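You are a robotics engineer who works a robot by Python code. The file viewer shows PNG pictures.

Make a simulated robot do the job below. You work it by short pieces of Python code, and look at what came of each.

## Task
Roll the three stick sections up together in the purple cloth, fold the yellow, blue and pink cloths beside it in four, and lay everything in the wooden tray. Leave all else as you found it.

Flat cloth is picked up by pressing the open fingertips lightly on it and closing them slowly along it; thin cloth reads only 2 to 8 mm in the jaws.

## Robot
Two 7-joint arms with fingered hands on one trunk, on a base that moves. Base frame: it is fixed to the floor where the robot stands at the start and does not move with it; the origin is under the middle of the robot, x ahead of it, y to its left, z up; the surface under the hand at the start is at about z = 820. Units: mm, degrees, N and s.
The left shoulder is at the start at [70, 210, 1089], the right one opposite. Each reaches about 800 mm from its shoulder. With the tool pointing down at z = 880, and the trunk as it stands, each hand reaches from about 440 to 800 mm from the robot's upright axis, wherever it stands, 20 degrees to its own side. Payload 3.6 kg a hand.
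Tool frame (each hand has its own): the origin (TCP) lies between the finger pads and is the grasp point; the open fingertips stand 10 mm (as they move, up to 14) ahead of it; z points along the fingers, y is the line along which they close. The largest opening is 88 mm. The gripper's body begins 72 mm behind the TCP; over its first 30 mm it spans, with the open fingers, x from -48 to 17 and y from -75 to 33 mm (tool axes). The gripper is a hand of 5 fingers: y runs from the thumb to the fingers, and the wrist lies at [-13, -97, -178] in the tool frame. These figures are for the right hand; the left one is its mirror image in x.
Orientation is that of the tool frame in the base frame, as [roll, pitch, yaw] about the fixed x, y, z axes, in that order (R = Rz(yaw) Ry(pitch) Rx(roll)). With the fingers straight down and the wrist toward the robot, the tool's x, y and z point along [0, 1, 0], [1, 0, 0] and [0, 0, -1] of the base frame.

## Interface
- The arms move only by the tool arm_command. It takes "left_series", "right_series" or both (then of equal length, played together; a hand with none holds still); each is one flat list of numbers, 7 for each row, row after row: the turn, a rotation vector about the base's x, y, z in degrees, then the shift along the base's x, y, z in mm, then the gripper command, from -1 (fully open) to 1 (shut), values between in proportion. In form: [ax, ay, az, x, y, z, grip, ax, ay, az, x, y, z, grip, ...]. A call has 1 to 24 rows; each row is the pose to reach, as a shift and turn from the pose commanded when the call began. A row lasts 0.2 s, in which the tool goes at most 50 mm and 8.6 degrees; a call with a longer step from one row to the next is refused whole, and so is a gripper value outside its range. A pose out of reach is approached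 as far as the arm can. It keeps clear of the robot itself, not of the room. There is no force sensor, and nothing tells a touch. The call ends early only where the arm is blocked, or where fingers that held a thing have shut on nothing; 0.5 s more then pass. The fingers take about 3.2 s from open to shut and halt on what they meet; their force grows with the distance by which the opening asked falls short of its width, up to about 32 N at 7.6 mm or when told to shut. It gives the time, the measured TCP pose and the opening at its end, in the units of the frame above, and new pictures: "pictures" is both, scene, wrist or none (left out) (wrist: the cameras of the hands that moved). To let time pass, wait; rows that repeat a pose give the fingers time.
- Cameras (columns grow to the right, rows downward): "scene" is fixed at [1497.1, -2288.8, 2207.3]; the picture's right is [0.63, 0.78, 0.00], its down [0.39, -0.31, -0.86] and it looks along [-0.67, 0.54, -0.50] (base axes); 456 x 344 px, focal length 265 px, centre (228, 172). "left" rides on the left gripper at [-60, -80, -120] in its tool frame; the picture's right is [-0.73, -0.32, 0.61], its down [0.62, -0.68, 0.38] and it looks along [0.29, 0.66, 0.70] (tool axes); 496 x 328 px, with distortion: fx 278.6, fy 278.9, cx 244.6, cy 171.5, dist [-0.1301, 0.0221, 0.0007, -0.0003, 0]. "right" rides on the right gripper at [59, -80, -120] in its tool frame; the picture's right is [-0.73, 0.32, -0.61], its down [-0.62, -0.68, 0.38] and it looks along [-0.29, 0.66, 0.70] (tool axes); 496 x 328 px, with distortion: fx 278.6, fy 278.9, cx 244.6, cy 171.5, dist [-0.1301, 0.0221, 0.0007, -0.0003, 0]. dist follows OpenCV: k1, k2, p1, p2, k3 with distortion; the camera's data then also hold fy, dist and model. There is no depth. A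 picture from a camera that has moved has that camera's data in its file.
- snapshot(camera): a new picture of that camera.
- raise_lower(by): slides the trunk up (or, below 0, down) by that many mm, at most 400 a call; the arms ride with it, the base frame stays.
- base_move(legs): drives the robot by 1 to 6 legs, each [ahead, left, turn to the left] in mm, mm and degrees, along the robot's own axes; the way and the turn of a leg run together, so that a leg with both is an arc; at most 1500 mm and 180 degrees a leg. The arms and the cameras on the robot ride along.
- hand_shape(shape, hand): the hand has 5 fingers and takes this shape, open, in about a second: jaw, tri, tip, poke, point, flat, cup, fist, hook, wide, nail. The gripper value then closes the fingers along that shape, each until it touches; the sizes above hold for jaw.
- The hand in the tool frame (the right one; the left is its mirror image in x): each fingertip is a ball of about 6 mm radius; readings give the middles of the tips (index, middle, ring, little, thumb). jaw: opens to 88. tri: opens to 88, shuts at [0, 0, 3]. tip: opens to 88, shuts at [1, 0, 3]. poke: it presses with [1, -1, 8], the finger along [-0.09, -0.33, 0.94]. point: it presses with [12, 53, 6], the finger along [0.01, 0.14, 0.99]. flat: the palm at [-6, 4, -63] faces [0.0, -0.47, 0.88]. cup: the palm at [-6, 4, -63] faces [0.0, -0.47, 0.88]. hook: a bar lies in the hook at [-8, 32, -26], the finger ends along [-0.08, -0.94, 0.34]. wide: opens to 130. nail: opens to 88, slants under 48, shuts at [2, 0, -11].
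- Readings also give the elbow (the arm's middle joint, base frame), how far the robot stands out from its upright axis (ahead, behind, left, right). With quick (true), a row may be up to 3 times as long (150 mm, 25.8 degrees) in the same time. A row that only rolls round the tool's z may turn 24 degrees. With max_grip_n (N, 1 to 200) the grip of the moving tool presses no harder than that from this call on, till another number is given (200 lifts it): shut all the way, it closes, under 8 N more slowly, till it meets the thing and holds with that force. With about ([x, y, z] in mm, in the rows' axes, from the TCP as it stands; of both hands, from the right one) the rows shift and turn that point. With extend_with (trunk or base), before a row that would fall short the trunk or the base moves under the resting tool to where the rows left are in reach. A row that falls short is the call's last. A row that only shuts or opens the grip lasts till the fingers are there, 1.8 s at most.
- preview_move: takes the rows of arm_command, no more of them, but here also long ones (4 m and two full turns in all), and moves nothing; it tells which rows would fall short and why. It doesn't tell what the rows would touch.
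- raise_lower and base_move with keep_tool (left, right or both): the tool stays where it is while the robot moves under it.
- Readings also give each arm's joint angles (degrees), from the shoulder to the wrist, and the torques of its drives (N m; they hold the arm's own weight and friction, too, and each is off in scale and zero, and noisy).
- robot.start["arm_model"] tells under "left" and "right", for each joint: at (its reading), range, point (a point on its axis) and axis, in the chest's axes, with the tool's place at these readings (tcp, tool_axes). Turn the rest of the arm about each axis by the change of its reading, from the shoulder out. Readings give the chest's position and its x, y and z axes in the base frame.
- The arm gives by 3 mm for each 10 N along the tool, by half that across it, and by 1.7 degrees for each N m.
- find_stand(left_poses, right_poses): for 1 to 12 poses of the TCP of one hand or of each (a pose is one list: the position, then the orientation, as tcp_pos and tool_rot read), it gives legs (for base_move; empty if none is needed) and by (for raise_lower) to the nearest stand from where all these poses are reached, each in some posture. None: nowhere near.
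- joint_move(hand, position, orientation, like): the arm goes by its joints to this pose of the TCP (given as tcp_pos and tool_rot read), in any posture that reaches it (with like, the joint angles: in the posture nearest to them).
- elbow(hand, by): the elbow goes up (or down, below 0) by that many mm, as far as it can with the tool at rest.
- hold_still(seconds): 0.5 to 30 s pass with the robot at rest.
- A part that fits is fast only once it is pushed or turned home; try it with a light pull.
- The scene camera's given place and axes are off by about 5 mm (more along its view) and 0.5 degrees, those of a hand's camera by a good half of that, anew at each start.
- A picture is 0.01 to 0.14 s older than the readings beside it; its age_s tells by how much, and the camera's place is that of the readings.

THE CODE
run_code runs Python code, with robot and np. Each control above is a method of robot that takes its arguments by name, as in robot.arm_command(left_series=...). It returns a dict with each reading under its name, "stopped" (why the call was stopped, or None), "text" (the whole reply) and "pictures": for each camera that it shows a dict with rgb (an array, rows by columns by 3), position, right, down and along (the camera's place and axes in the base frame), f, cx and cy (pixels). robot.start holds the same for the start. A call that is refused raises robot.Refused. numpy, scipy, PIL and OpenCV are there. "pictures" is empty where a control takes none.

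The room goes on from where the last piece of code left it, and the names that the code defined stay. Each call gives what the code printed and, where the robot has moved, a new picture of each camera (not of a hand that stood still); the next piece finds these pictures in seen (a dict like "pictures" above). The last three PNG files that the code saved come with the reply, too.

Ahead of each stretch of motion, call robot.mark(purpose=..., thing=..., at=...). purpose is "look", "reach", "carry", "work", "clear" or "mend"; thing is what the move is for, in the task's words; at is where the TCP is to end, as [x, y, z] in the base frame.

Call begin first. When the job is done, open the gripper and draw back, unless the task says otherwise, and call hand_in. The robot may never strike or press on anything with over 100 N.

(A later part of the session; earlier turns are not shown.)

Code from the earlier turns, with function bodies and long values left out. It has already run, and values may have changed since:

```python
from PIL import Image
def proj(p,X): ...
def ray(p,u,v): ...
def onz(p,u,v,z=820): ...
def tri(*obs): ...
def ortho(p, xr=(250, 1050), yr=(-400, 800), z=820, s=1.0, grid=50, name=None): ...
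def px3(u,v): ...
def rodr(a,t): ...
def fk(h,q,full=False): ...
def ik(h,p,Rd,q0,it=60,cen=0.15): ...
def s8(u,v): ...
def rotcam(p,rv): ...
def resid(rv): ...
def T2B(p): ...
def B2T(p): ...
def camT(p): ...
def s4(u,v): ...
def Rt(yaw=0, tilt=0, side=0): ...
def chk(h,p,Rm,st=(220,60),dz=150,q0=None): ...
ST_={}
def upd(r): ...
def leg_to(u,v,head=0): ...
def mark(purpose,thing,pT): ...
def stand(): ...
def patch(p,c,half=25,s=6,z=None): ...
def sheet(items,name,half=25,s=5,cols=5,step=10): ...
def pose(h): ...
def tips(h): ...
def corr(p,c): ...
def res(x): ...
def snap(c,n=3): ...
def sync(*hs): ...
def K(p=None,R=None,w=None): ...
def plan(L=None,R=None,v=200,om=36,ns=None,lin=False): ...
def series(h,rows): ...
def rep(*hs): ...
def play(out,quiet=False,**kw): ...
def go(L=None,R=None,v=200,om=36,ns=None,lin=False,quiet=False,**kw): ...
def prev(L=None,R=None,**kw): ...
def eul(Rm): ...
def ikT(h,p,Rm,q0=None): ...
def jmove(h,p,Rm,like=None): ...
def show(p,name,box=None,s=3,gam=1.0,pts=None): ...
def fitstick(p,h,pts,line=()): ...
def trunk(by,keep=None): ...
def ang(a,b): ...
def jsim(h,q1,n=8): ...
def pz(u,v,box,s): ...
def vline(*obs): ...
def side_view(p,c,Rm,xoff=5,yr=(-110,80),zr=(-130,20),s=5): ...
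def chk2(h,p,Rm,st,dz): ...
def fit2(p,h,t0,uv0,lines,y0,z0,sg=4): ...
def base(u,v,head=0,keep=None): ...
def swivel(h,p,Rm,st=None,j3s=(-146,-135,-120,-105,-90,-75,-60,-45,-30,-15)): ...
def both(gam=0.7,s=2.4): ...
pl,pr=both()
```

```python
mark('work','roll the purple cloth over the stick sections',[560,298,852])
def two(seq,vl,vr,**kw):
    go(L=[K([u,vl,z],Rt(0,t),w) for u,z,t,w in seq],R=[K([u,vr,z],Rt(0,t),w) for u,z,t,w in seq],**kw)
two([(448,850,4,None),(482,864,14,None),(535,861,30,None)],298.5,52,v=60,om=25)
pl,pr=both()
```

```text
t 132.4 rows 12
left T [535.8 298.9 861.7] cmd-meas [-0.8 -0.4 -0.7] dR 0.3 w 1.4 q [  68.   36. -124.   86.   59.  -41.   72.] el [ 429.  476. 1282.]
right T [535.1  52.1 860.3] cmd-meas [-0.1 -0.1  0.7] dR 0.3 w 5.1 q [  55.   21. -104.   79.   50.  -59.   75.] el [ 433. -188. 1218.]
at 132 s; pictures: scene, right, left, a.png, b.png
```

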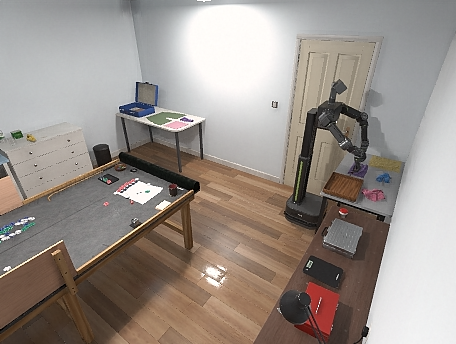

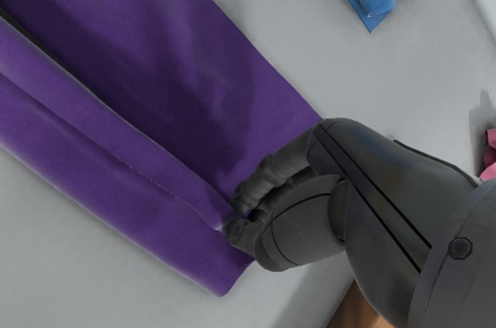

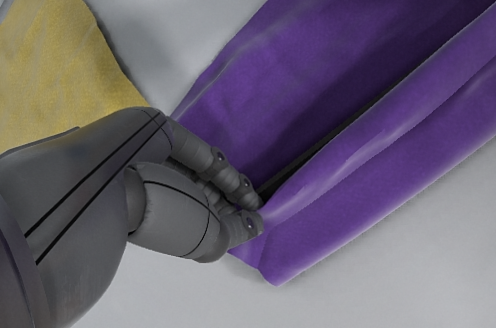

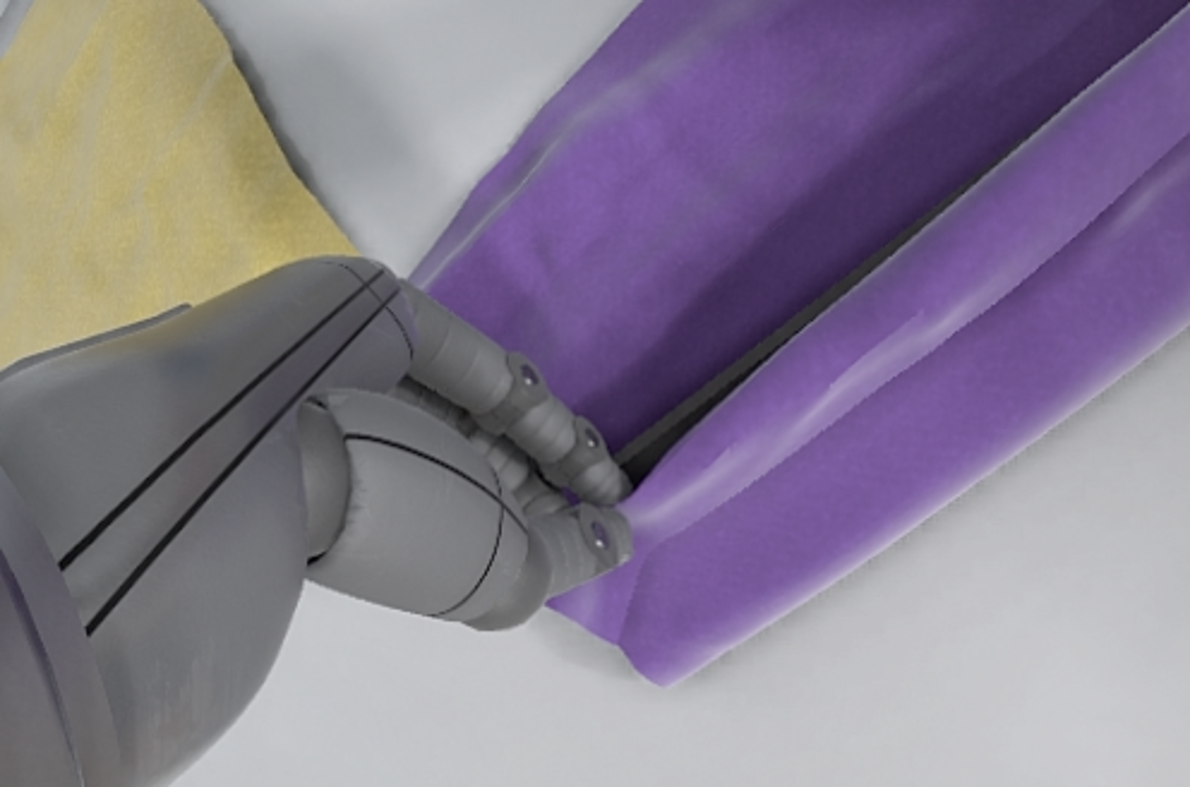

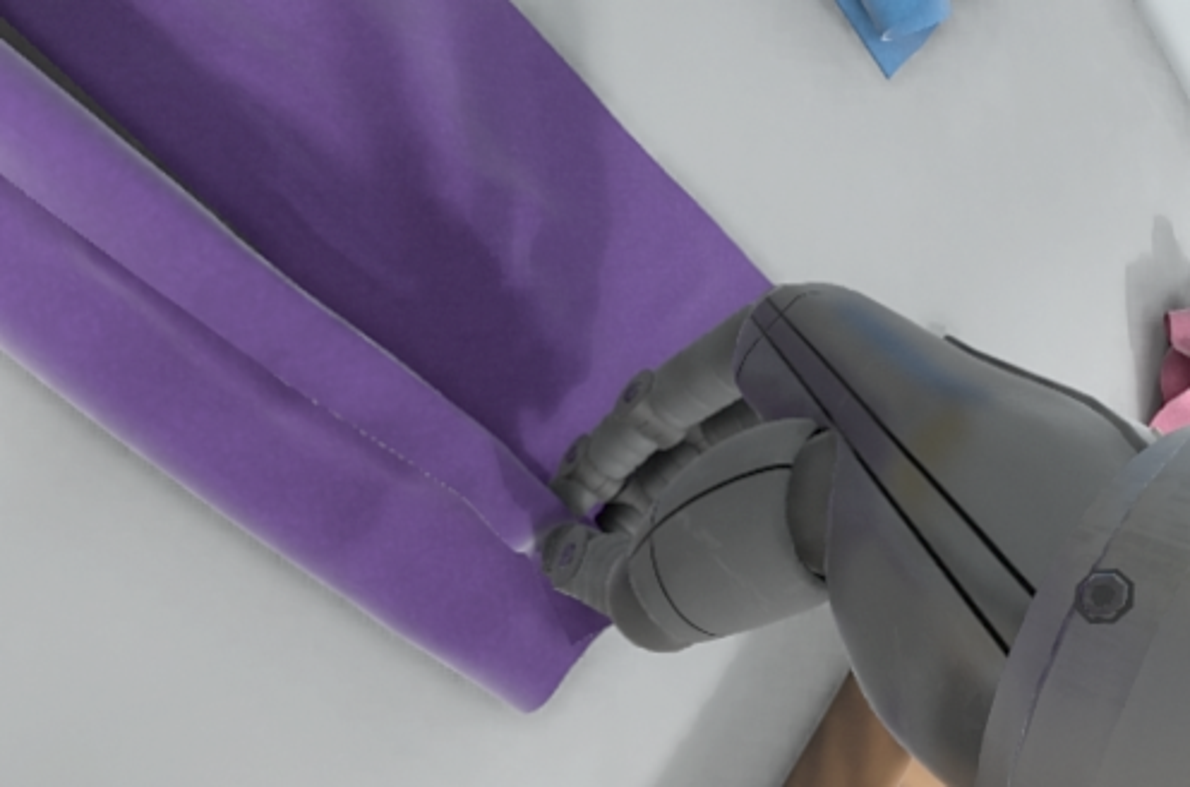

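```python
def o2(pl,pr,ur,z,vl=(130,370),vr=(-20,220),s=3,name='a.png',grid=20):
    a=ortho(pl,ur,vl,z,s=s,grid=grid);b=ortho(pr,ur,vr,z,s=s,grid=grid)
    im=np.hstack([np.array(a),np.array(b)]);Image.fromarray((255*(im/255.)**0.75).astype(np.uint8)).save(name)
o2(pl,pr,(440,700),831)
```

```text
at 132 s; pictures: a.png
```

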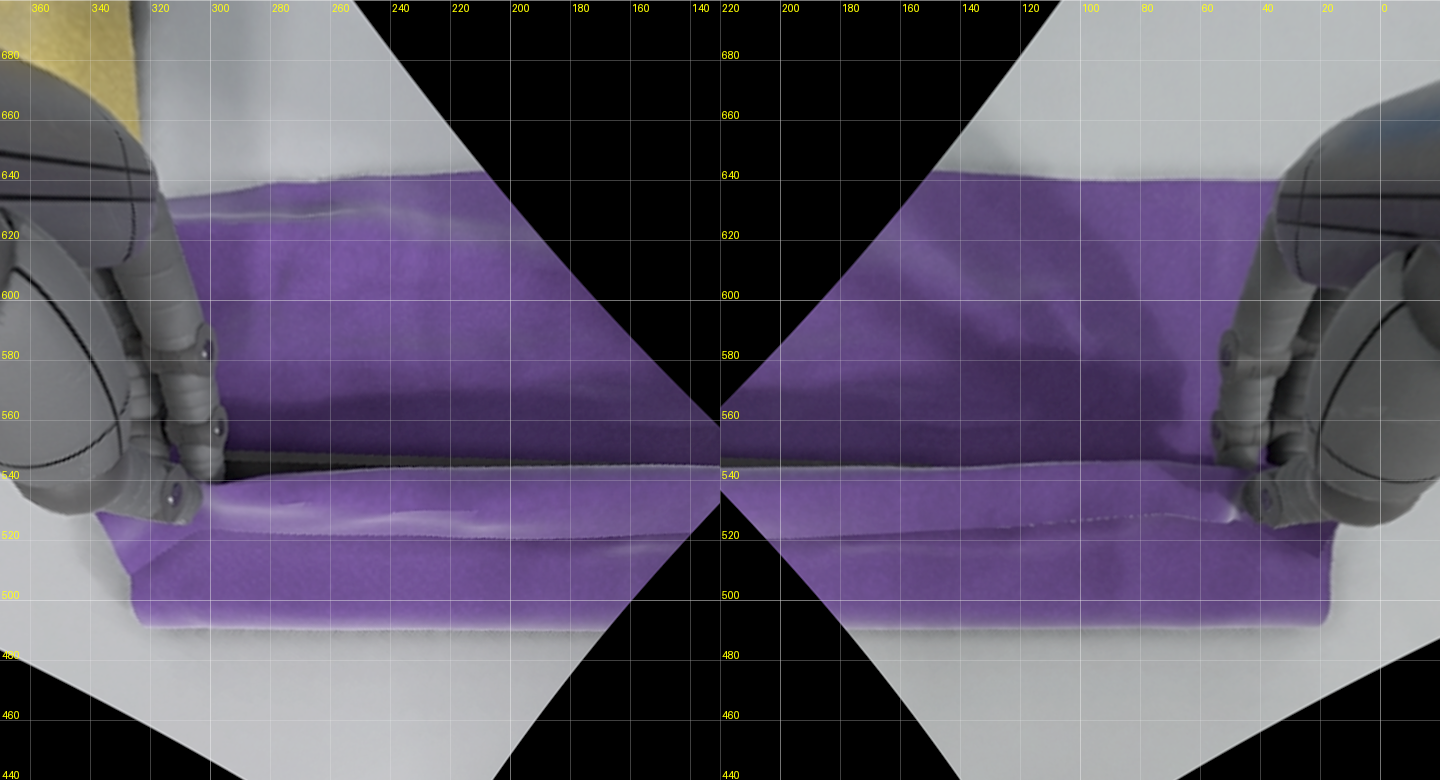

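```python
seq=[(566,855,37,None),(581,842,42,None)]
prev(L=[K([u,298.5,z],Rt(0,t),w) for u,z,t,w in seq],R=[K([u,52,z],Rt(0,t),w) for u,z,t,w in seq])
two(seq,298.5,52,v=45,om=25)
pl,pr=snap('left'),snap('right');o2(pl,pr,(440,700),831)
```

```text
2 rows: every row is in reach
t 135.1 rows 7
left T [581.  299.2 842.8] cmd-meas [ 0.  -0.7 -0.8] dR 0.3 w 1.4 q [  62.   24. -116.   55.   92.  -49.   35.] el [ 443.  415. 1247.]
right T [581.9  52.2 841.3] cmd-meas [-0.9 -0.2  0.7] dR 0.2 w 5.1 q [ 54.   7. -98.  44.  74. -60.  43.] el [ 439. -111. 1208.]
at 135 s; pictures: scene, right, left, a.png
```

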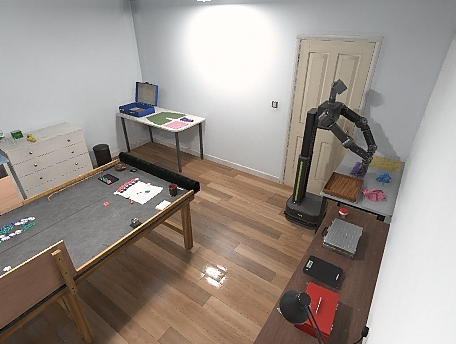

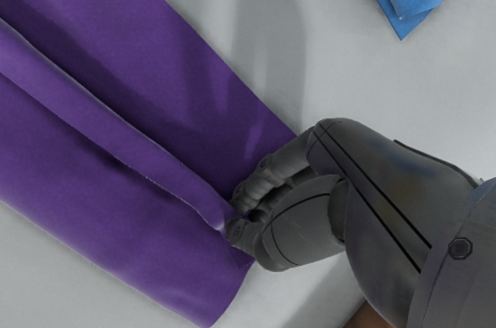

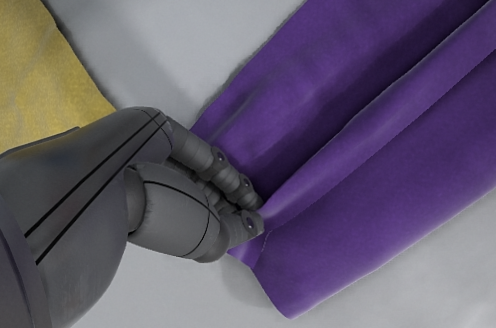

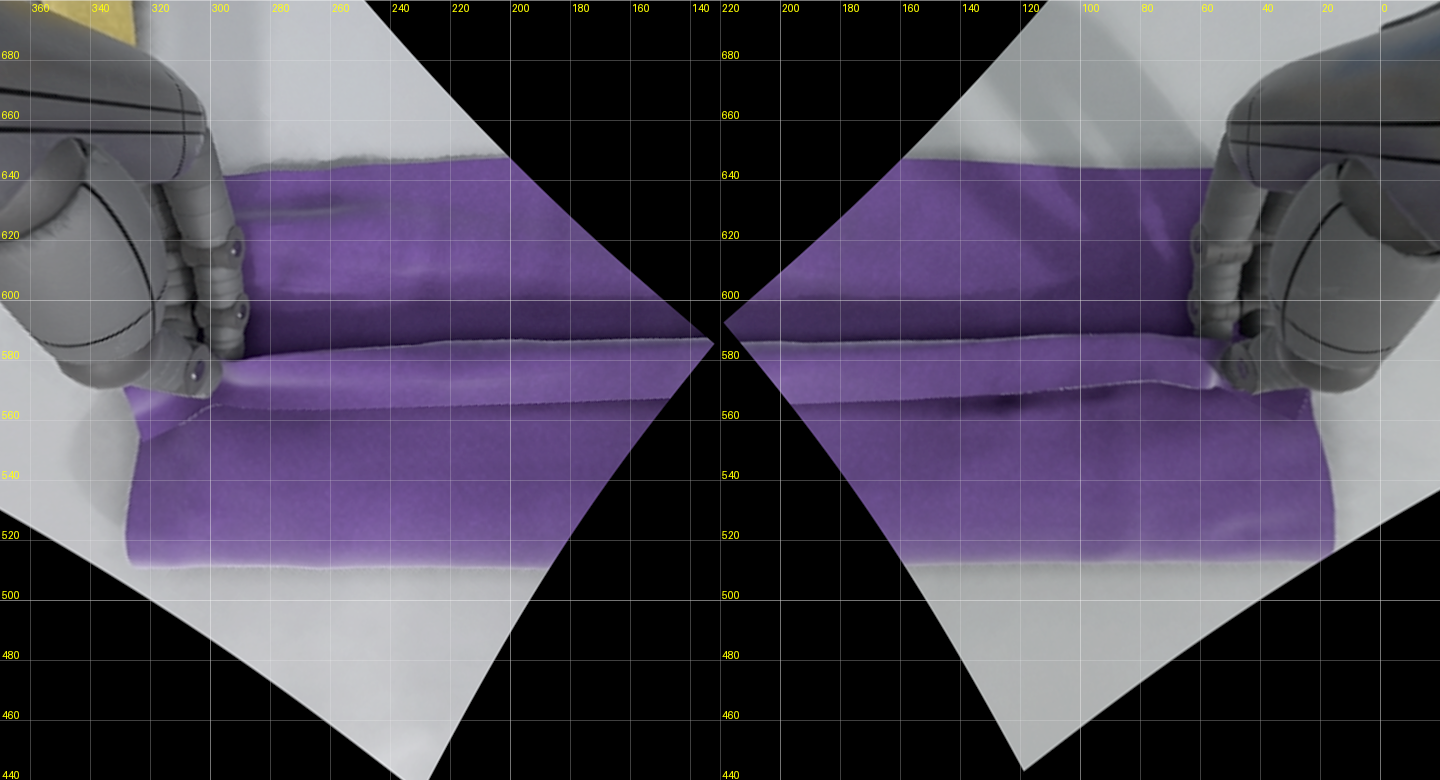

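```python
two([(582,842,42,18)],298.5,52,ns=[4],lin=True,quiet=True)
mark('reach','bundle of stick sections in the purple cloth',[543,262,832])
go(L=[K([598,298,866],Rt(0,36),40),K([565,275,880],Rt(0,12),72),K([542,262,862],Rt(0,0))],R=[K([598,52,866],Rt(0,36),40),K([565,74,880],Rt(0,12),72),K([542,86,862],Rt(0,0))],v=90,om=30)
pl,pr=both();o2(pl,pr,(440,700),835,name='c.png')
```

```text
t 139.8 rows 8
left T [541.9 262.2 863.6] cmd-meas [ 0.1 -0.2 -1.6] dR 0.4 w 74.2 q [  55.   39. -117.   99.    0.  -56.  111.] el [ 394.  487. 1238.]
right T [542.   86.  862.6] cmd-meas [-0.  -0.  -0.6] dR 0.1 w 75.6 q [  50.   18. -111.   89.    7.  -68.  107.] el [ 419. -174. 1195.]
at 140 s; pictures: scene, right, left, a.png, b.png, c.png
```

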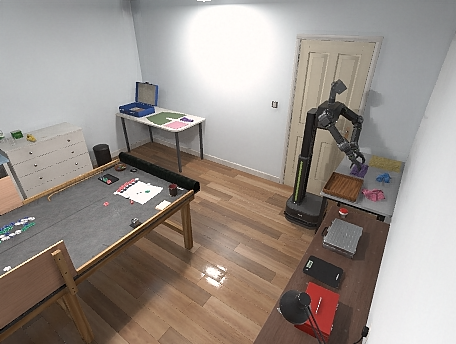

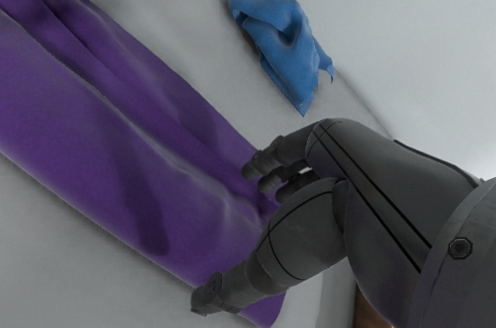

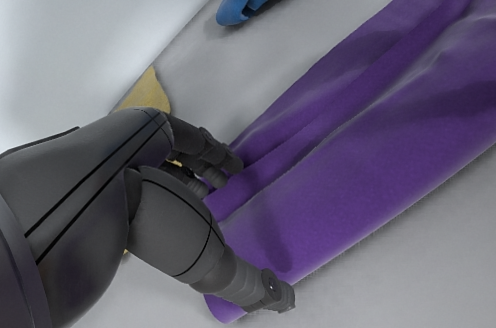

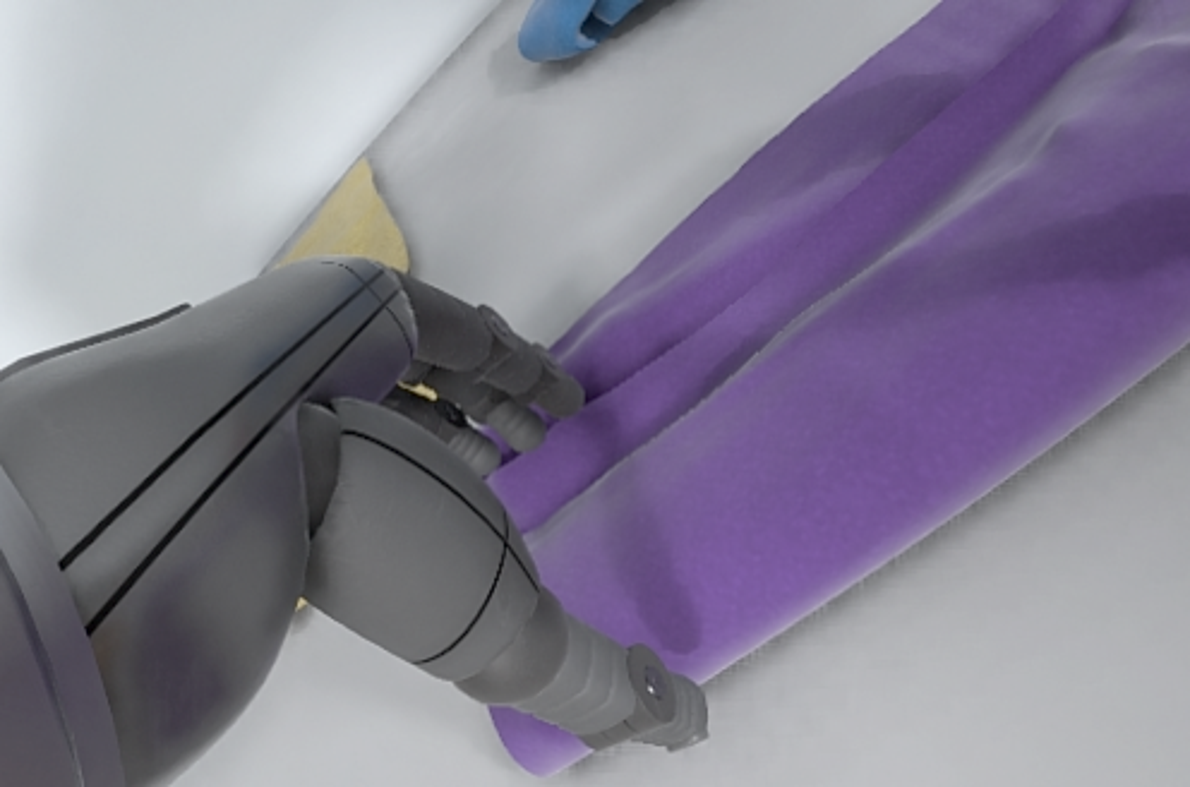

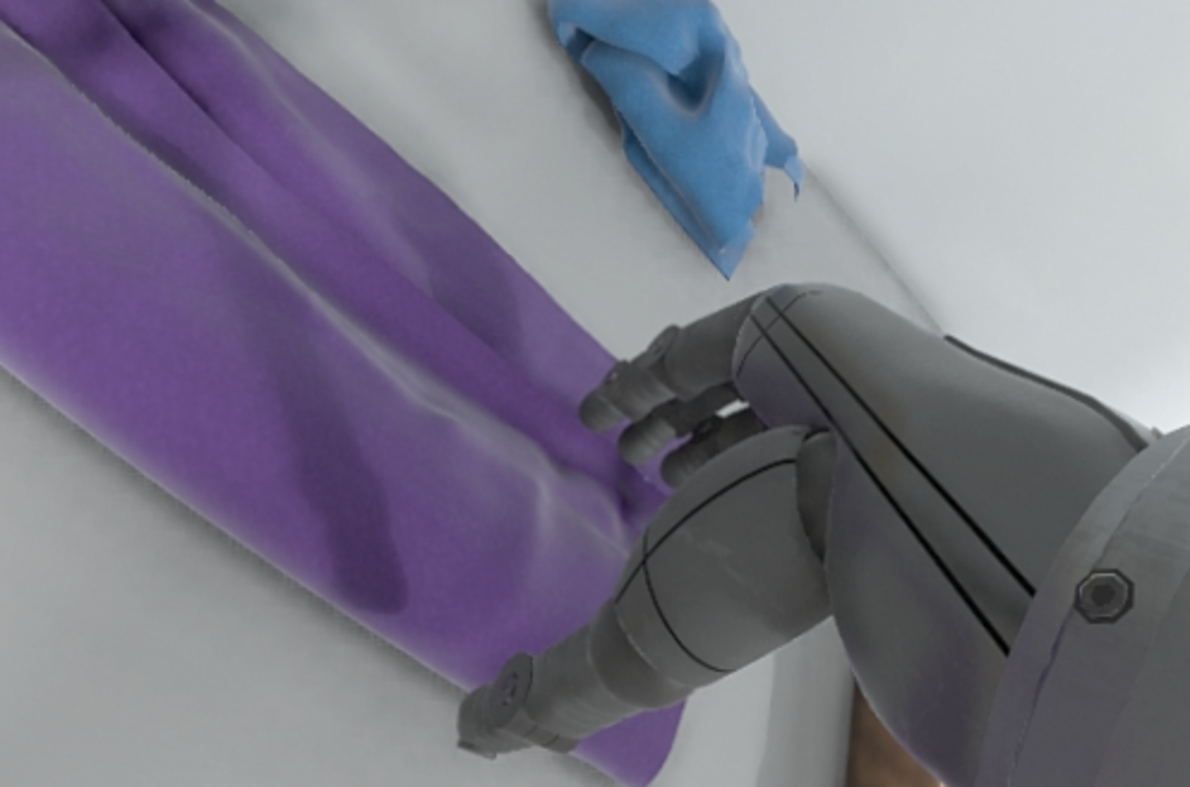

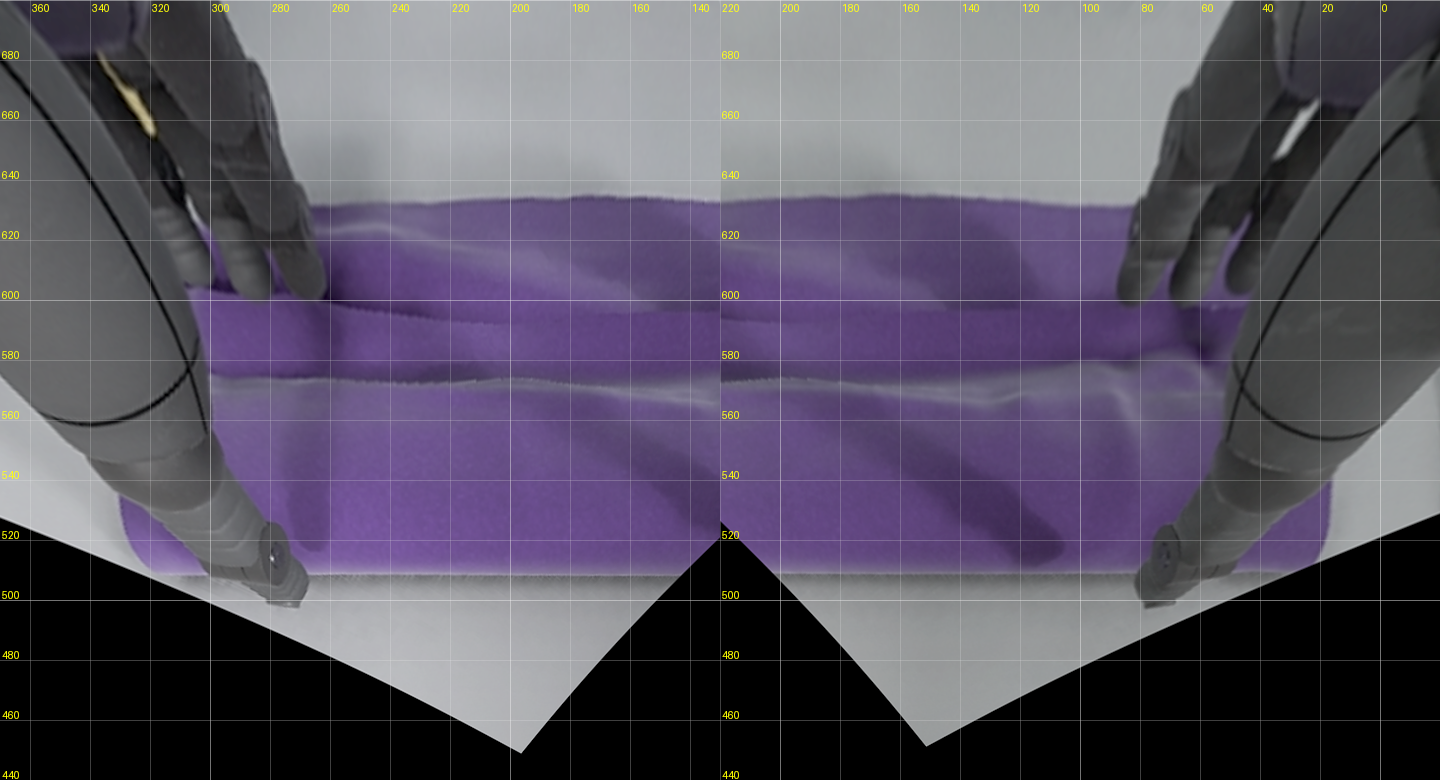

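```python
mark('work','roll the purple cloth over the stick sections',[484,262,846])
two([(521,858,0,None),(518,847.5,0,None)],262,86,v=[70,30])
two([(484,845,0,None)],262,86,v=40)
pl,pr=both();o2(pl,pr,(440,700),831,name='c.png')
```

```text
t 141.4 rows 4
left T [517.7 262.6 848.8] cmd-meas [ 0.3 -0.6 -1.3] dR 0.4 w 74.2 q [  52.   39. -117.   99.   -4.  -57.  113.] el [ 382.  489. 1226.]
right T [517.5  85.9 848. ] cmd-meas [ 0.5  0.1 -0.5] dR 0.1 w 75.6 q [  48.   18. -112.   89.    4.  -69.  110.] el [ 410. -173. 1185.]
t 143.3 rows 5
left T [484.  262.8 846.7] cmd-meas [ 0.  -0.8 -1.7] dR 0.4 w 74.5 q [  49.   40. -118.  103.   -8.  -61.  115.] el [ 371.  494. 1220.]
right T [483.5  86.2 845.5] cmd-meas [ 0.5 -0.2 -0.5] dR 0.1 w 75.6 q [  46.   18. -114.   93.    1.  -73.  113.] el [ 400. -175. 1177.]
at 143 s; pictures: scene, right, left, a.png, b.png, c.png
```

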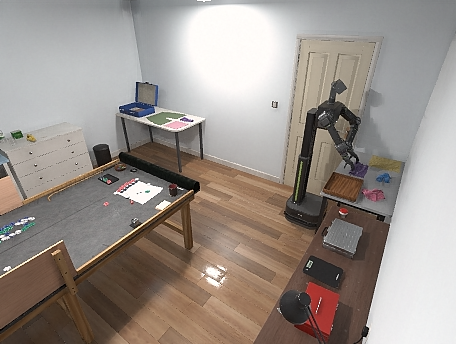

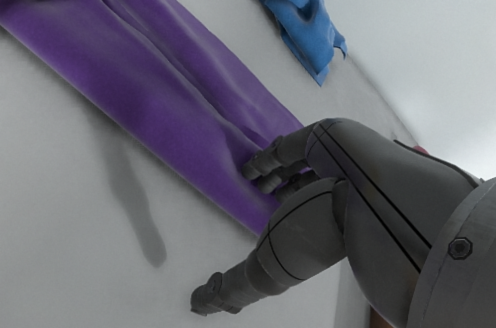

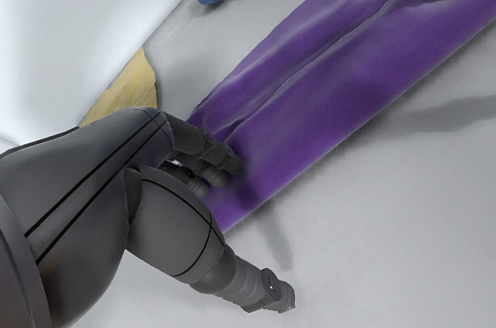

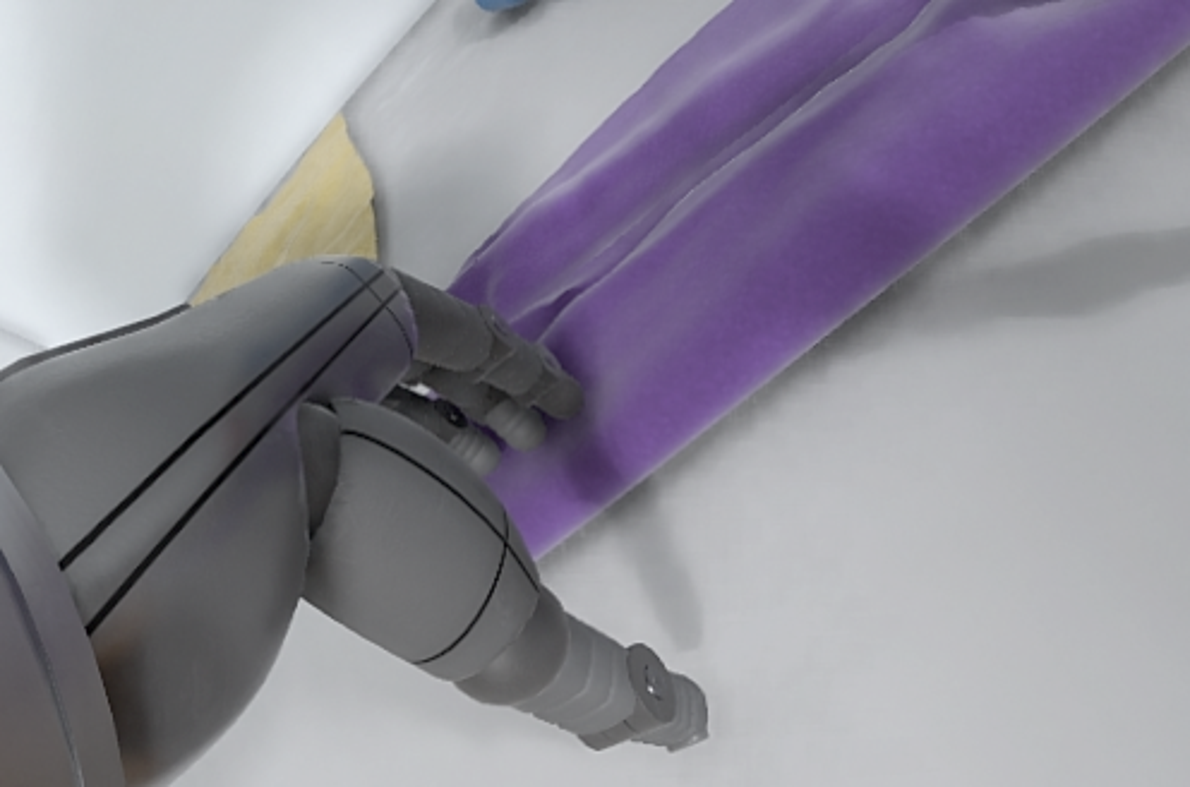

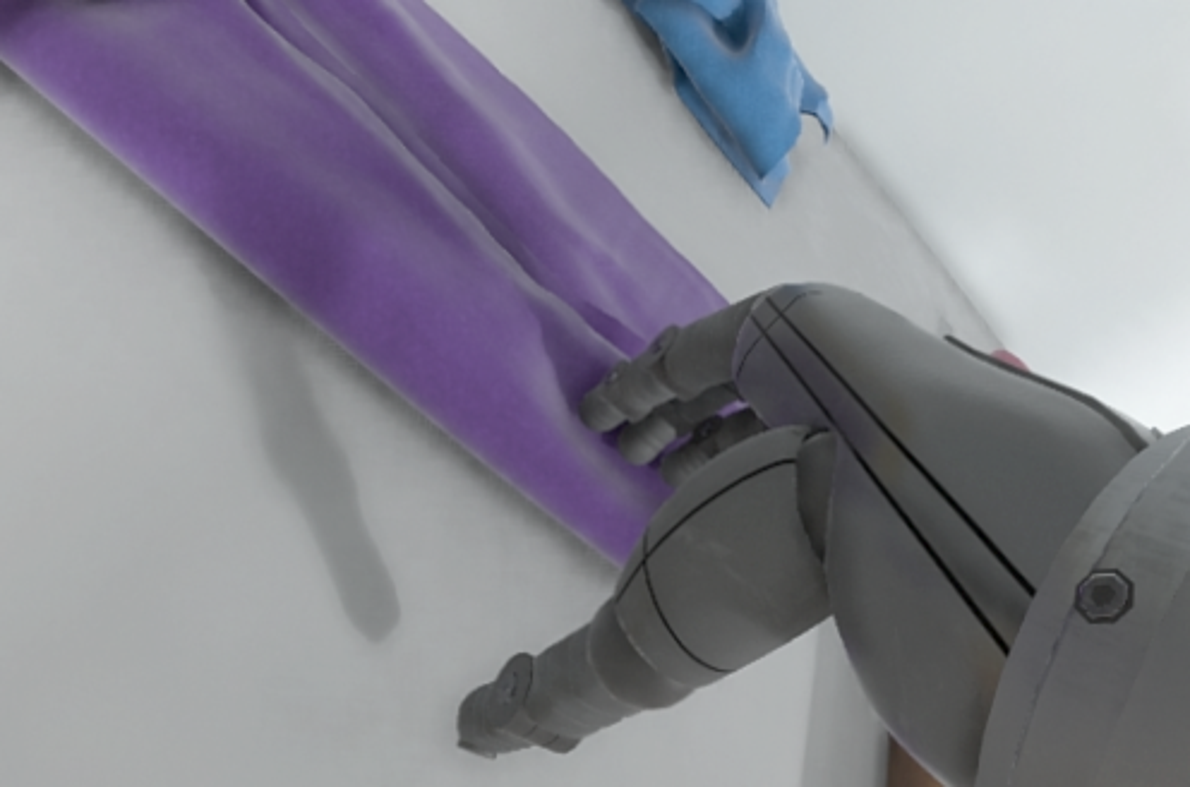

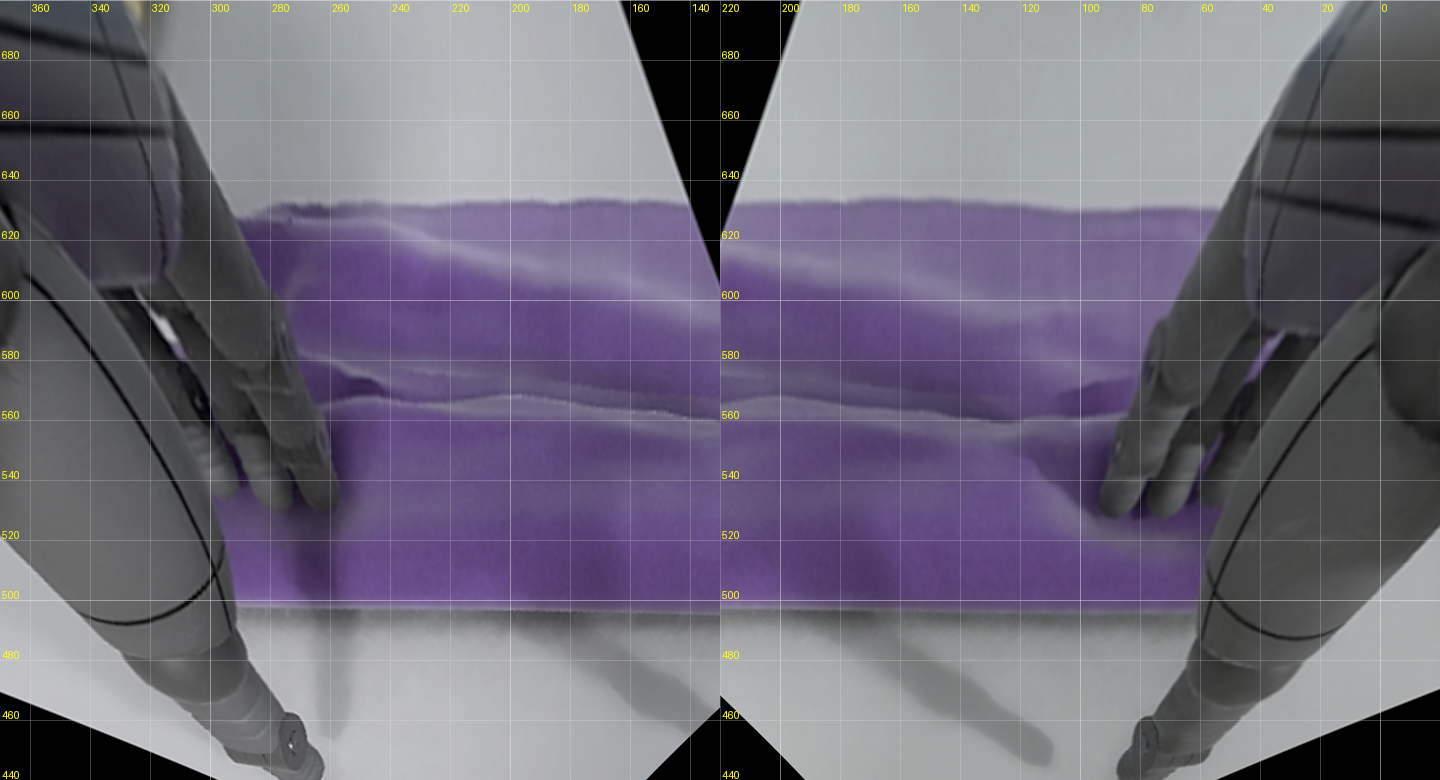

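```python
two([(492,860,0,None),(530,858,0,None),(534,845,0,None),(534,830,0,None)],262,86,v=[80,100,60,40])
two([(532,830,0,0)],262,86,max_grip_n=8)
print(ST_['left_fingertips'],ST_['right_fingertips'])
pl,pr=both();o2(pl,pr,(440,700),835,name='c.png')
```

```text
t 146.4 rows 8
left T [534.6 262.2 830.8] cmd-meas [-0.6 -0.2 -0.8] dR 0.2 w 74.5 q [  50.   36. -116.   92.   -4.  -54.  113.] el [ 386.  475. 1217.]
right T [534.1  85.9 830.2] cmd-meas [-0.1  0.1 -0.2] dR 0.1 w 75.3 q [  47.   16. -112.   82.    4.  -64.  110.] el [ 408. -162. 1181.]
t 147.2 rows 1
left T [533.  262.5 831.3] cmd-meas [-1.  -0.5 -1.3] dR 0.2 w 62.1 q [  50.   36. -116.   92.   -4.  -54.  113.] el [ 385.  476. 1217.]
right T [532.3  86.2 830.2] cmd-meas [-0.3 -0.2 -0.2] dR 0.1 w 54.8 q [  47.   16. -112.   82.    4.  -64.  110.] el [ 407. -162. 1180.]
[[-4.4, 37.2, 4.4], [8.6, 33.0, 2.8], [22.6, 30.9, -0.6], [34.2, 30.4, -10.1], [0.7, -36.8, 2.8]] [[5.4, 32.7, 3.1], [-9.0, 33.4, 2.8], [-22.8, 35.1, -0.1], [-34.3, 29.5, -8.6], [-0.1, -35.3, 2.3]]
at 149 s; pictures: scene, right, left, a.png, b.png, c.png
```

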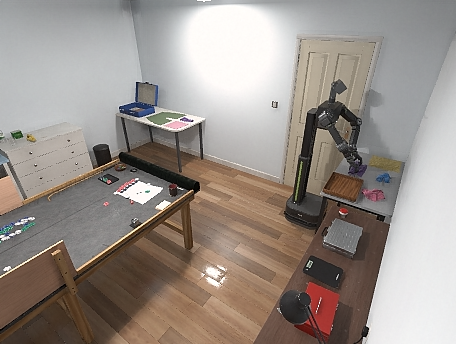

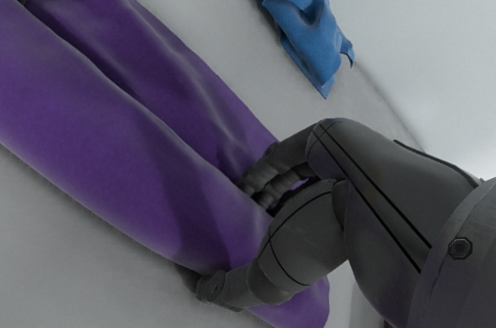

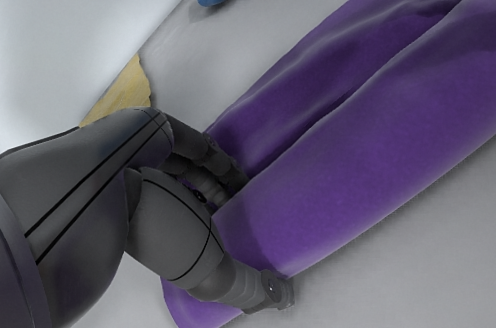

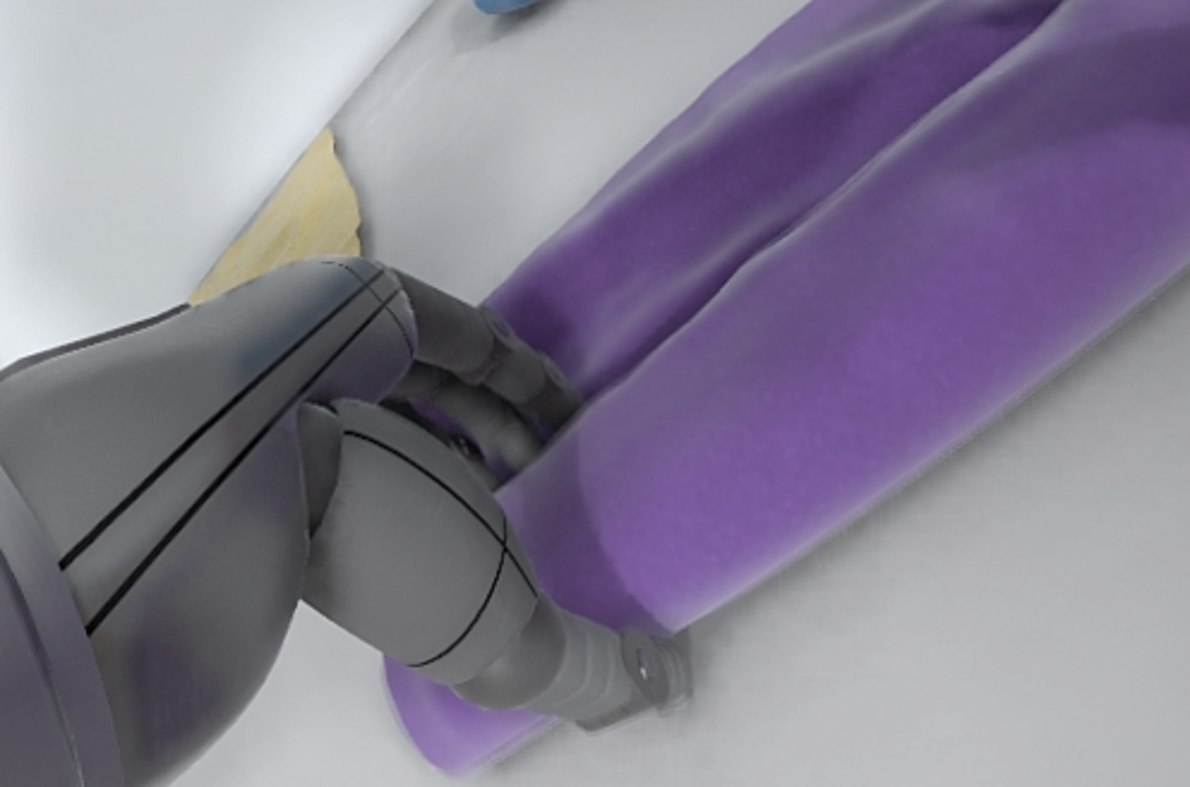

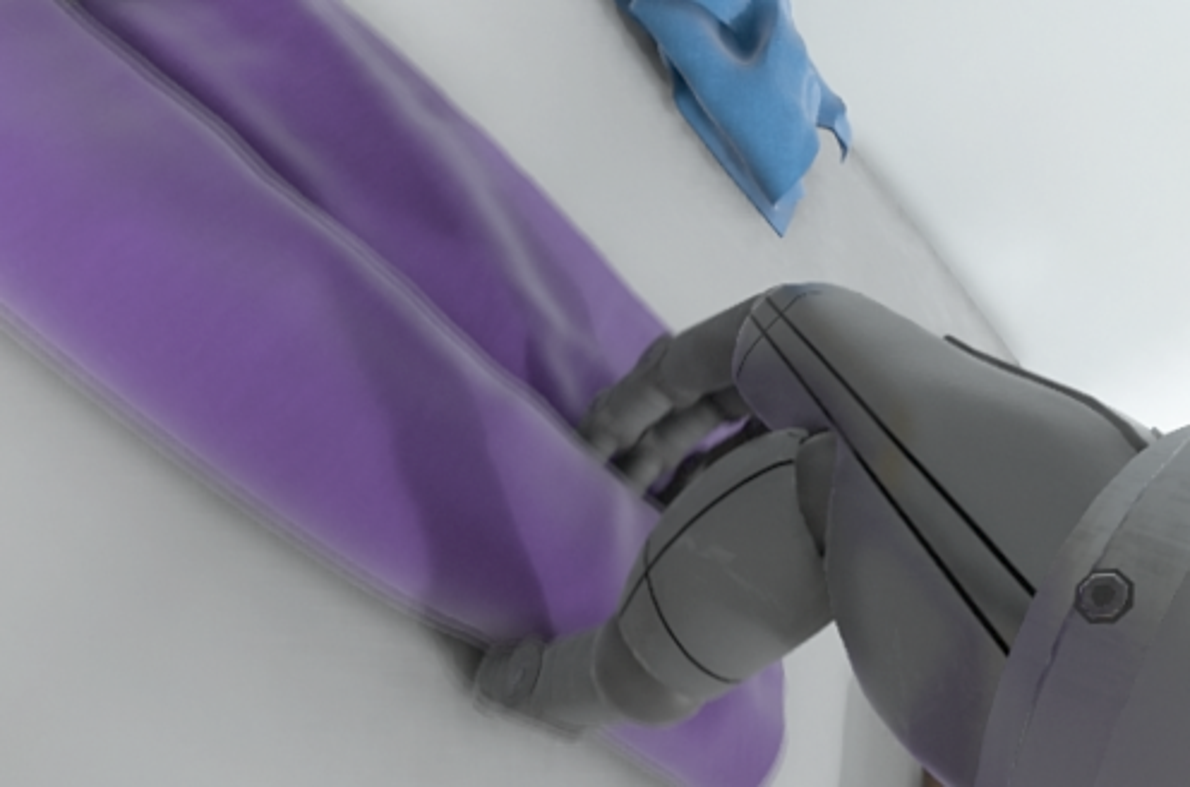

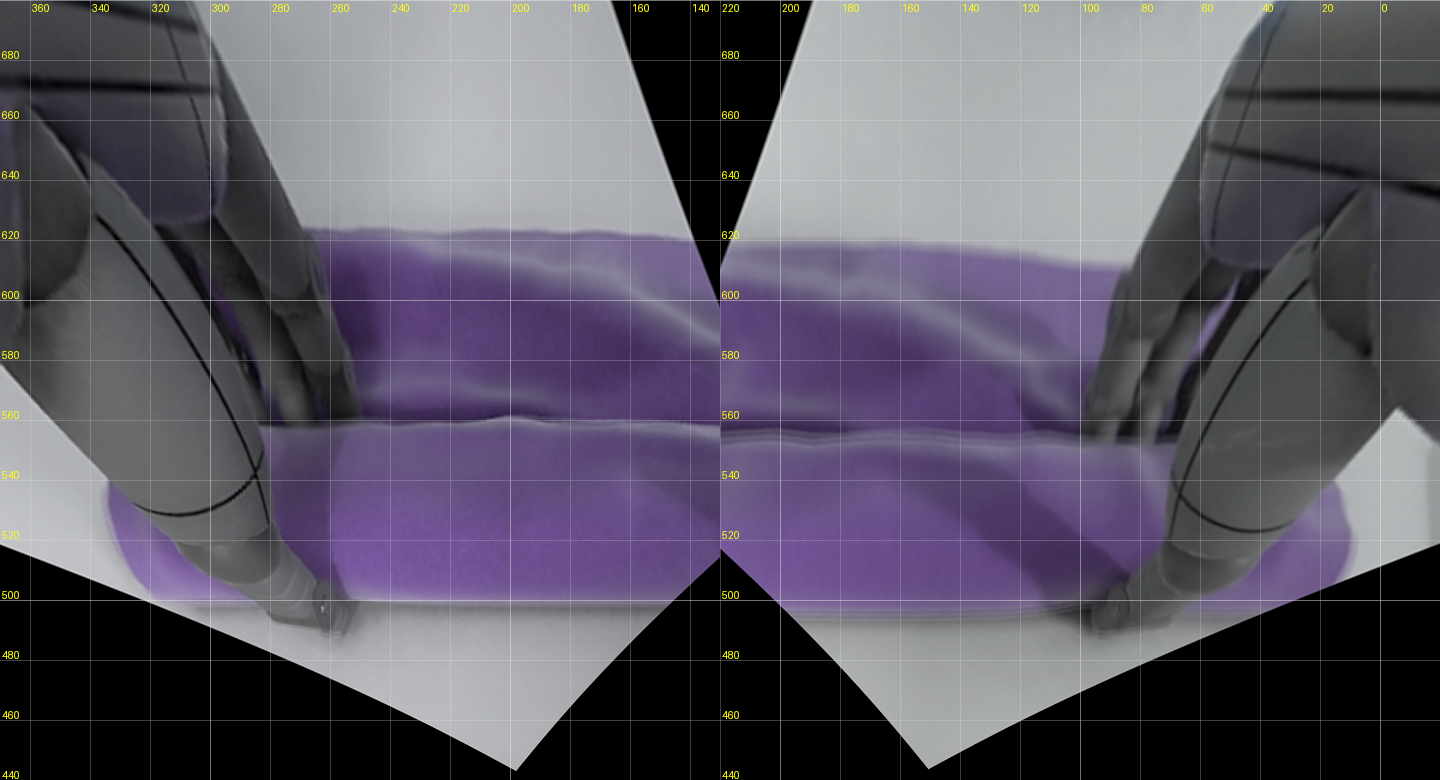

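```python
two([(532,830,0,0)],262,86)
print(ST_['left_fingertips'],ST_['right_fingertips'])
pl,pr=both();o2(pl,pr,(440,700),835,name='c.png')
```

```text
t 151.4 rows 1
left T [532.6 262.2 831.5] cmd-meas [-0.6 -0.2 -1.5] dR 0.1 w 21.9 q [  50.   36. -116.   92.   -4.  -54.  113.] el [ 386.  476. 1217.]
right T [532.4  86.  830.6] cmd-meas [-0.4  0.  -0.6] dR 0.1 w 13.2 q [  47.   16. -112.   82.    4.  -64.  110.] el [ 408. -163. 1180.]
[[-3.6, 2.4, 3.1], [9.7, 2.9, 3.1], [23.4, 10.5, 0.2], [36.6, 1.9, -10.1], [-0.3, -37.6, 1.5]] [[7.5, 4.3, 3.4], [-9.4, -1.1, 3.3], [-22.5, 20.1, -0.2], [-36.0, 9.9, -10.8], [-1.0, -31.6, 2.3]]
at 152 s; pictures: scene, right, left, a.png, b.png, c.png
```

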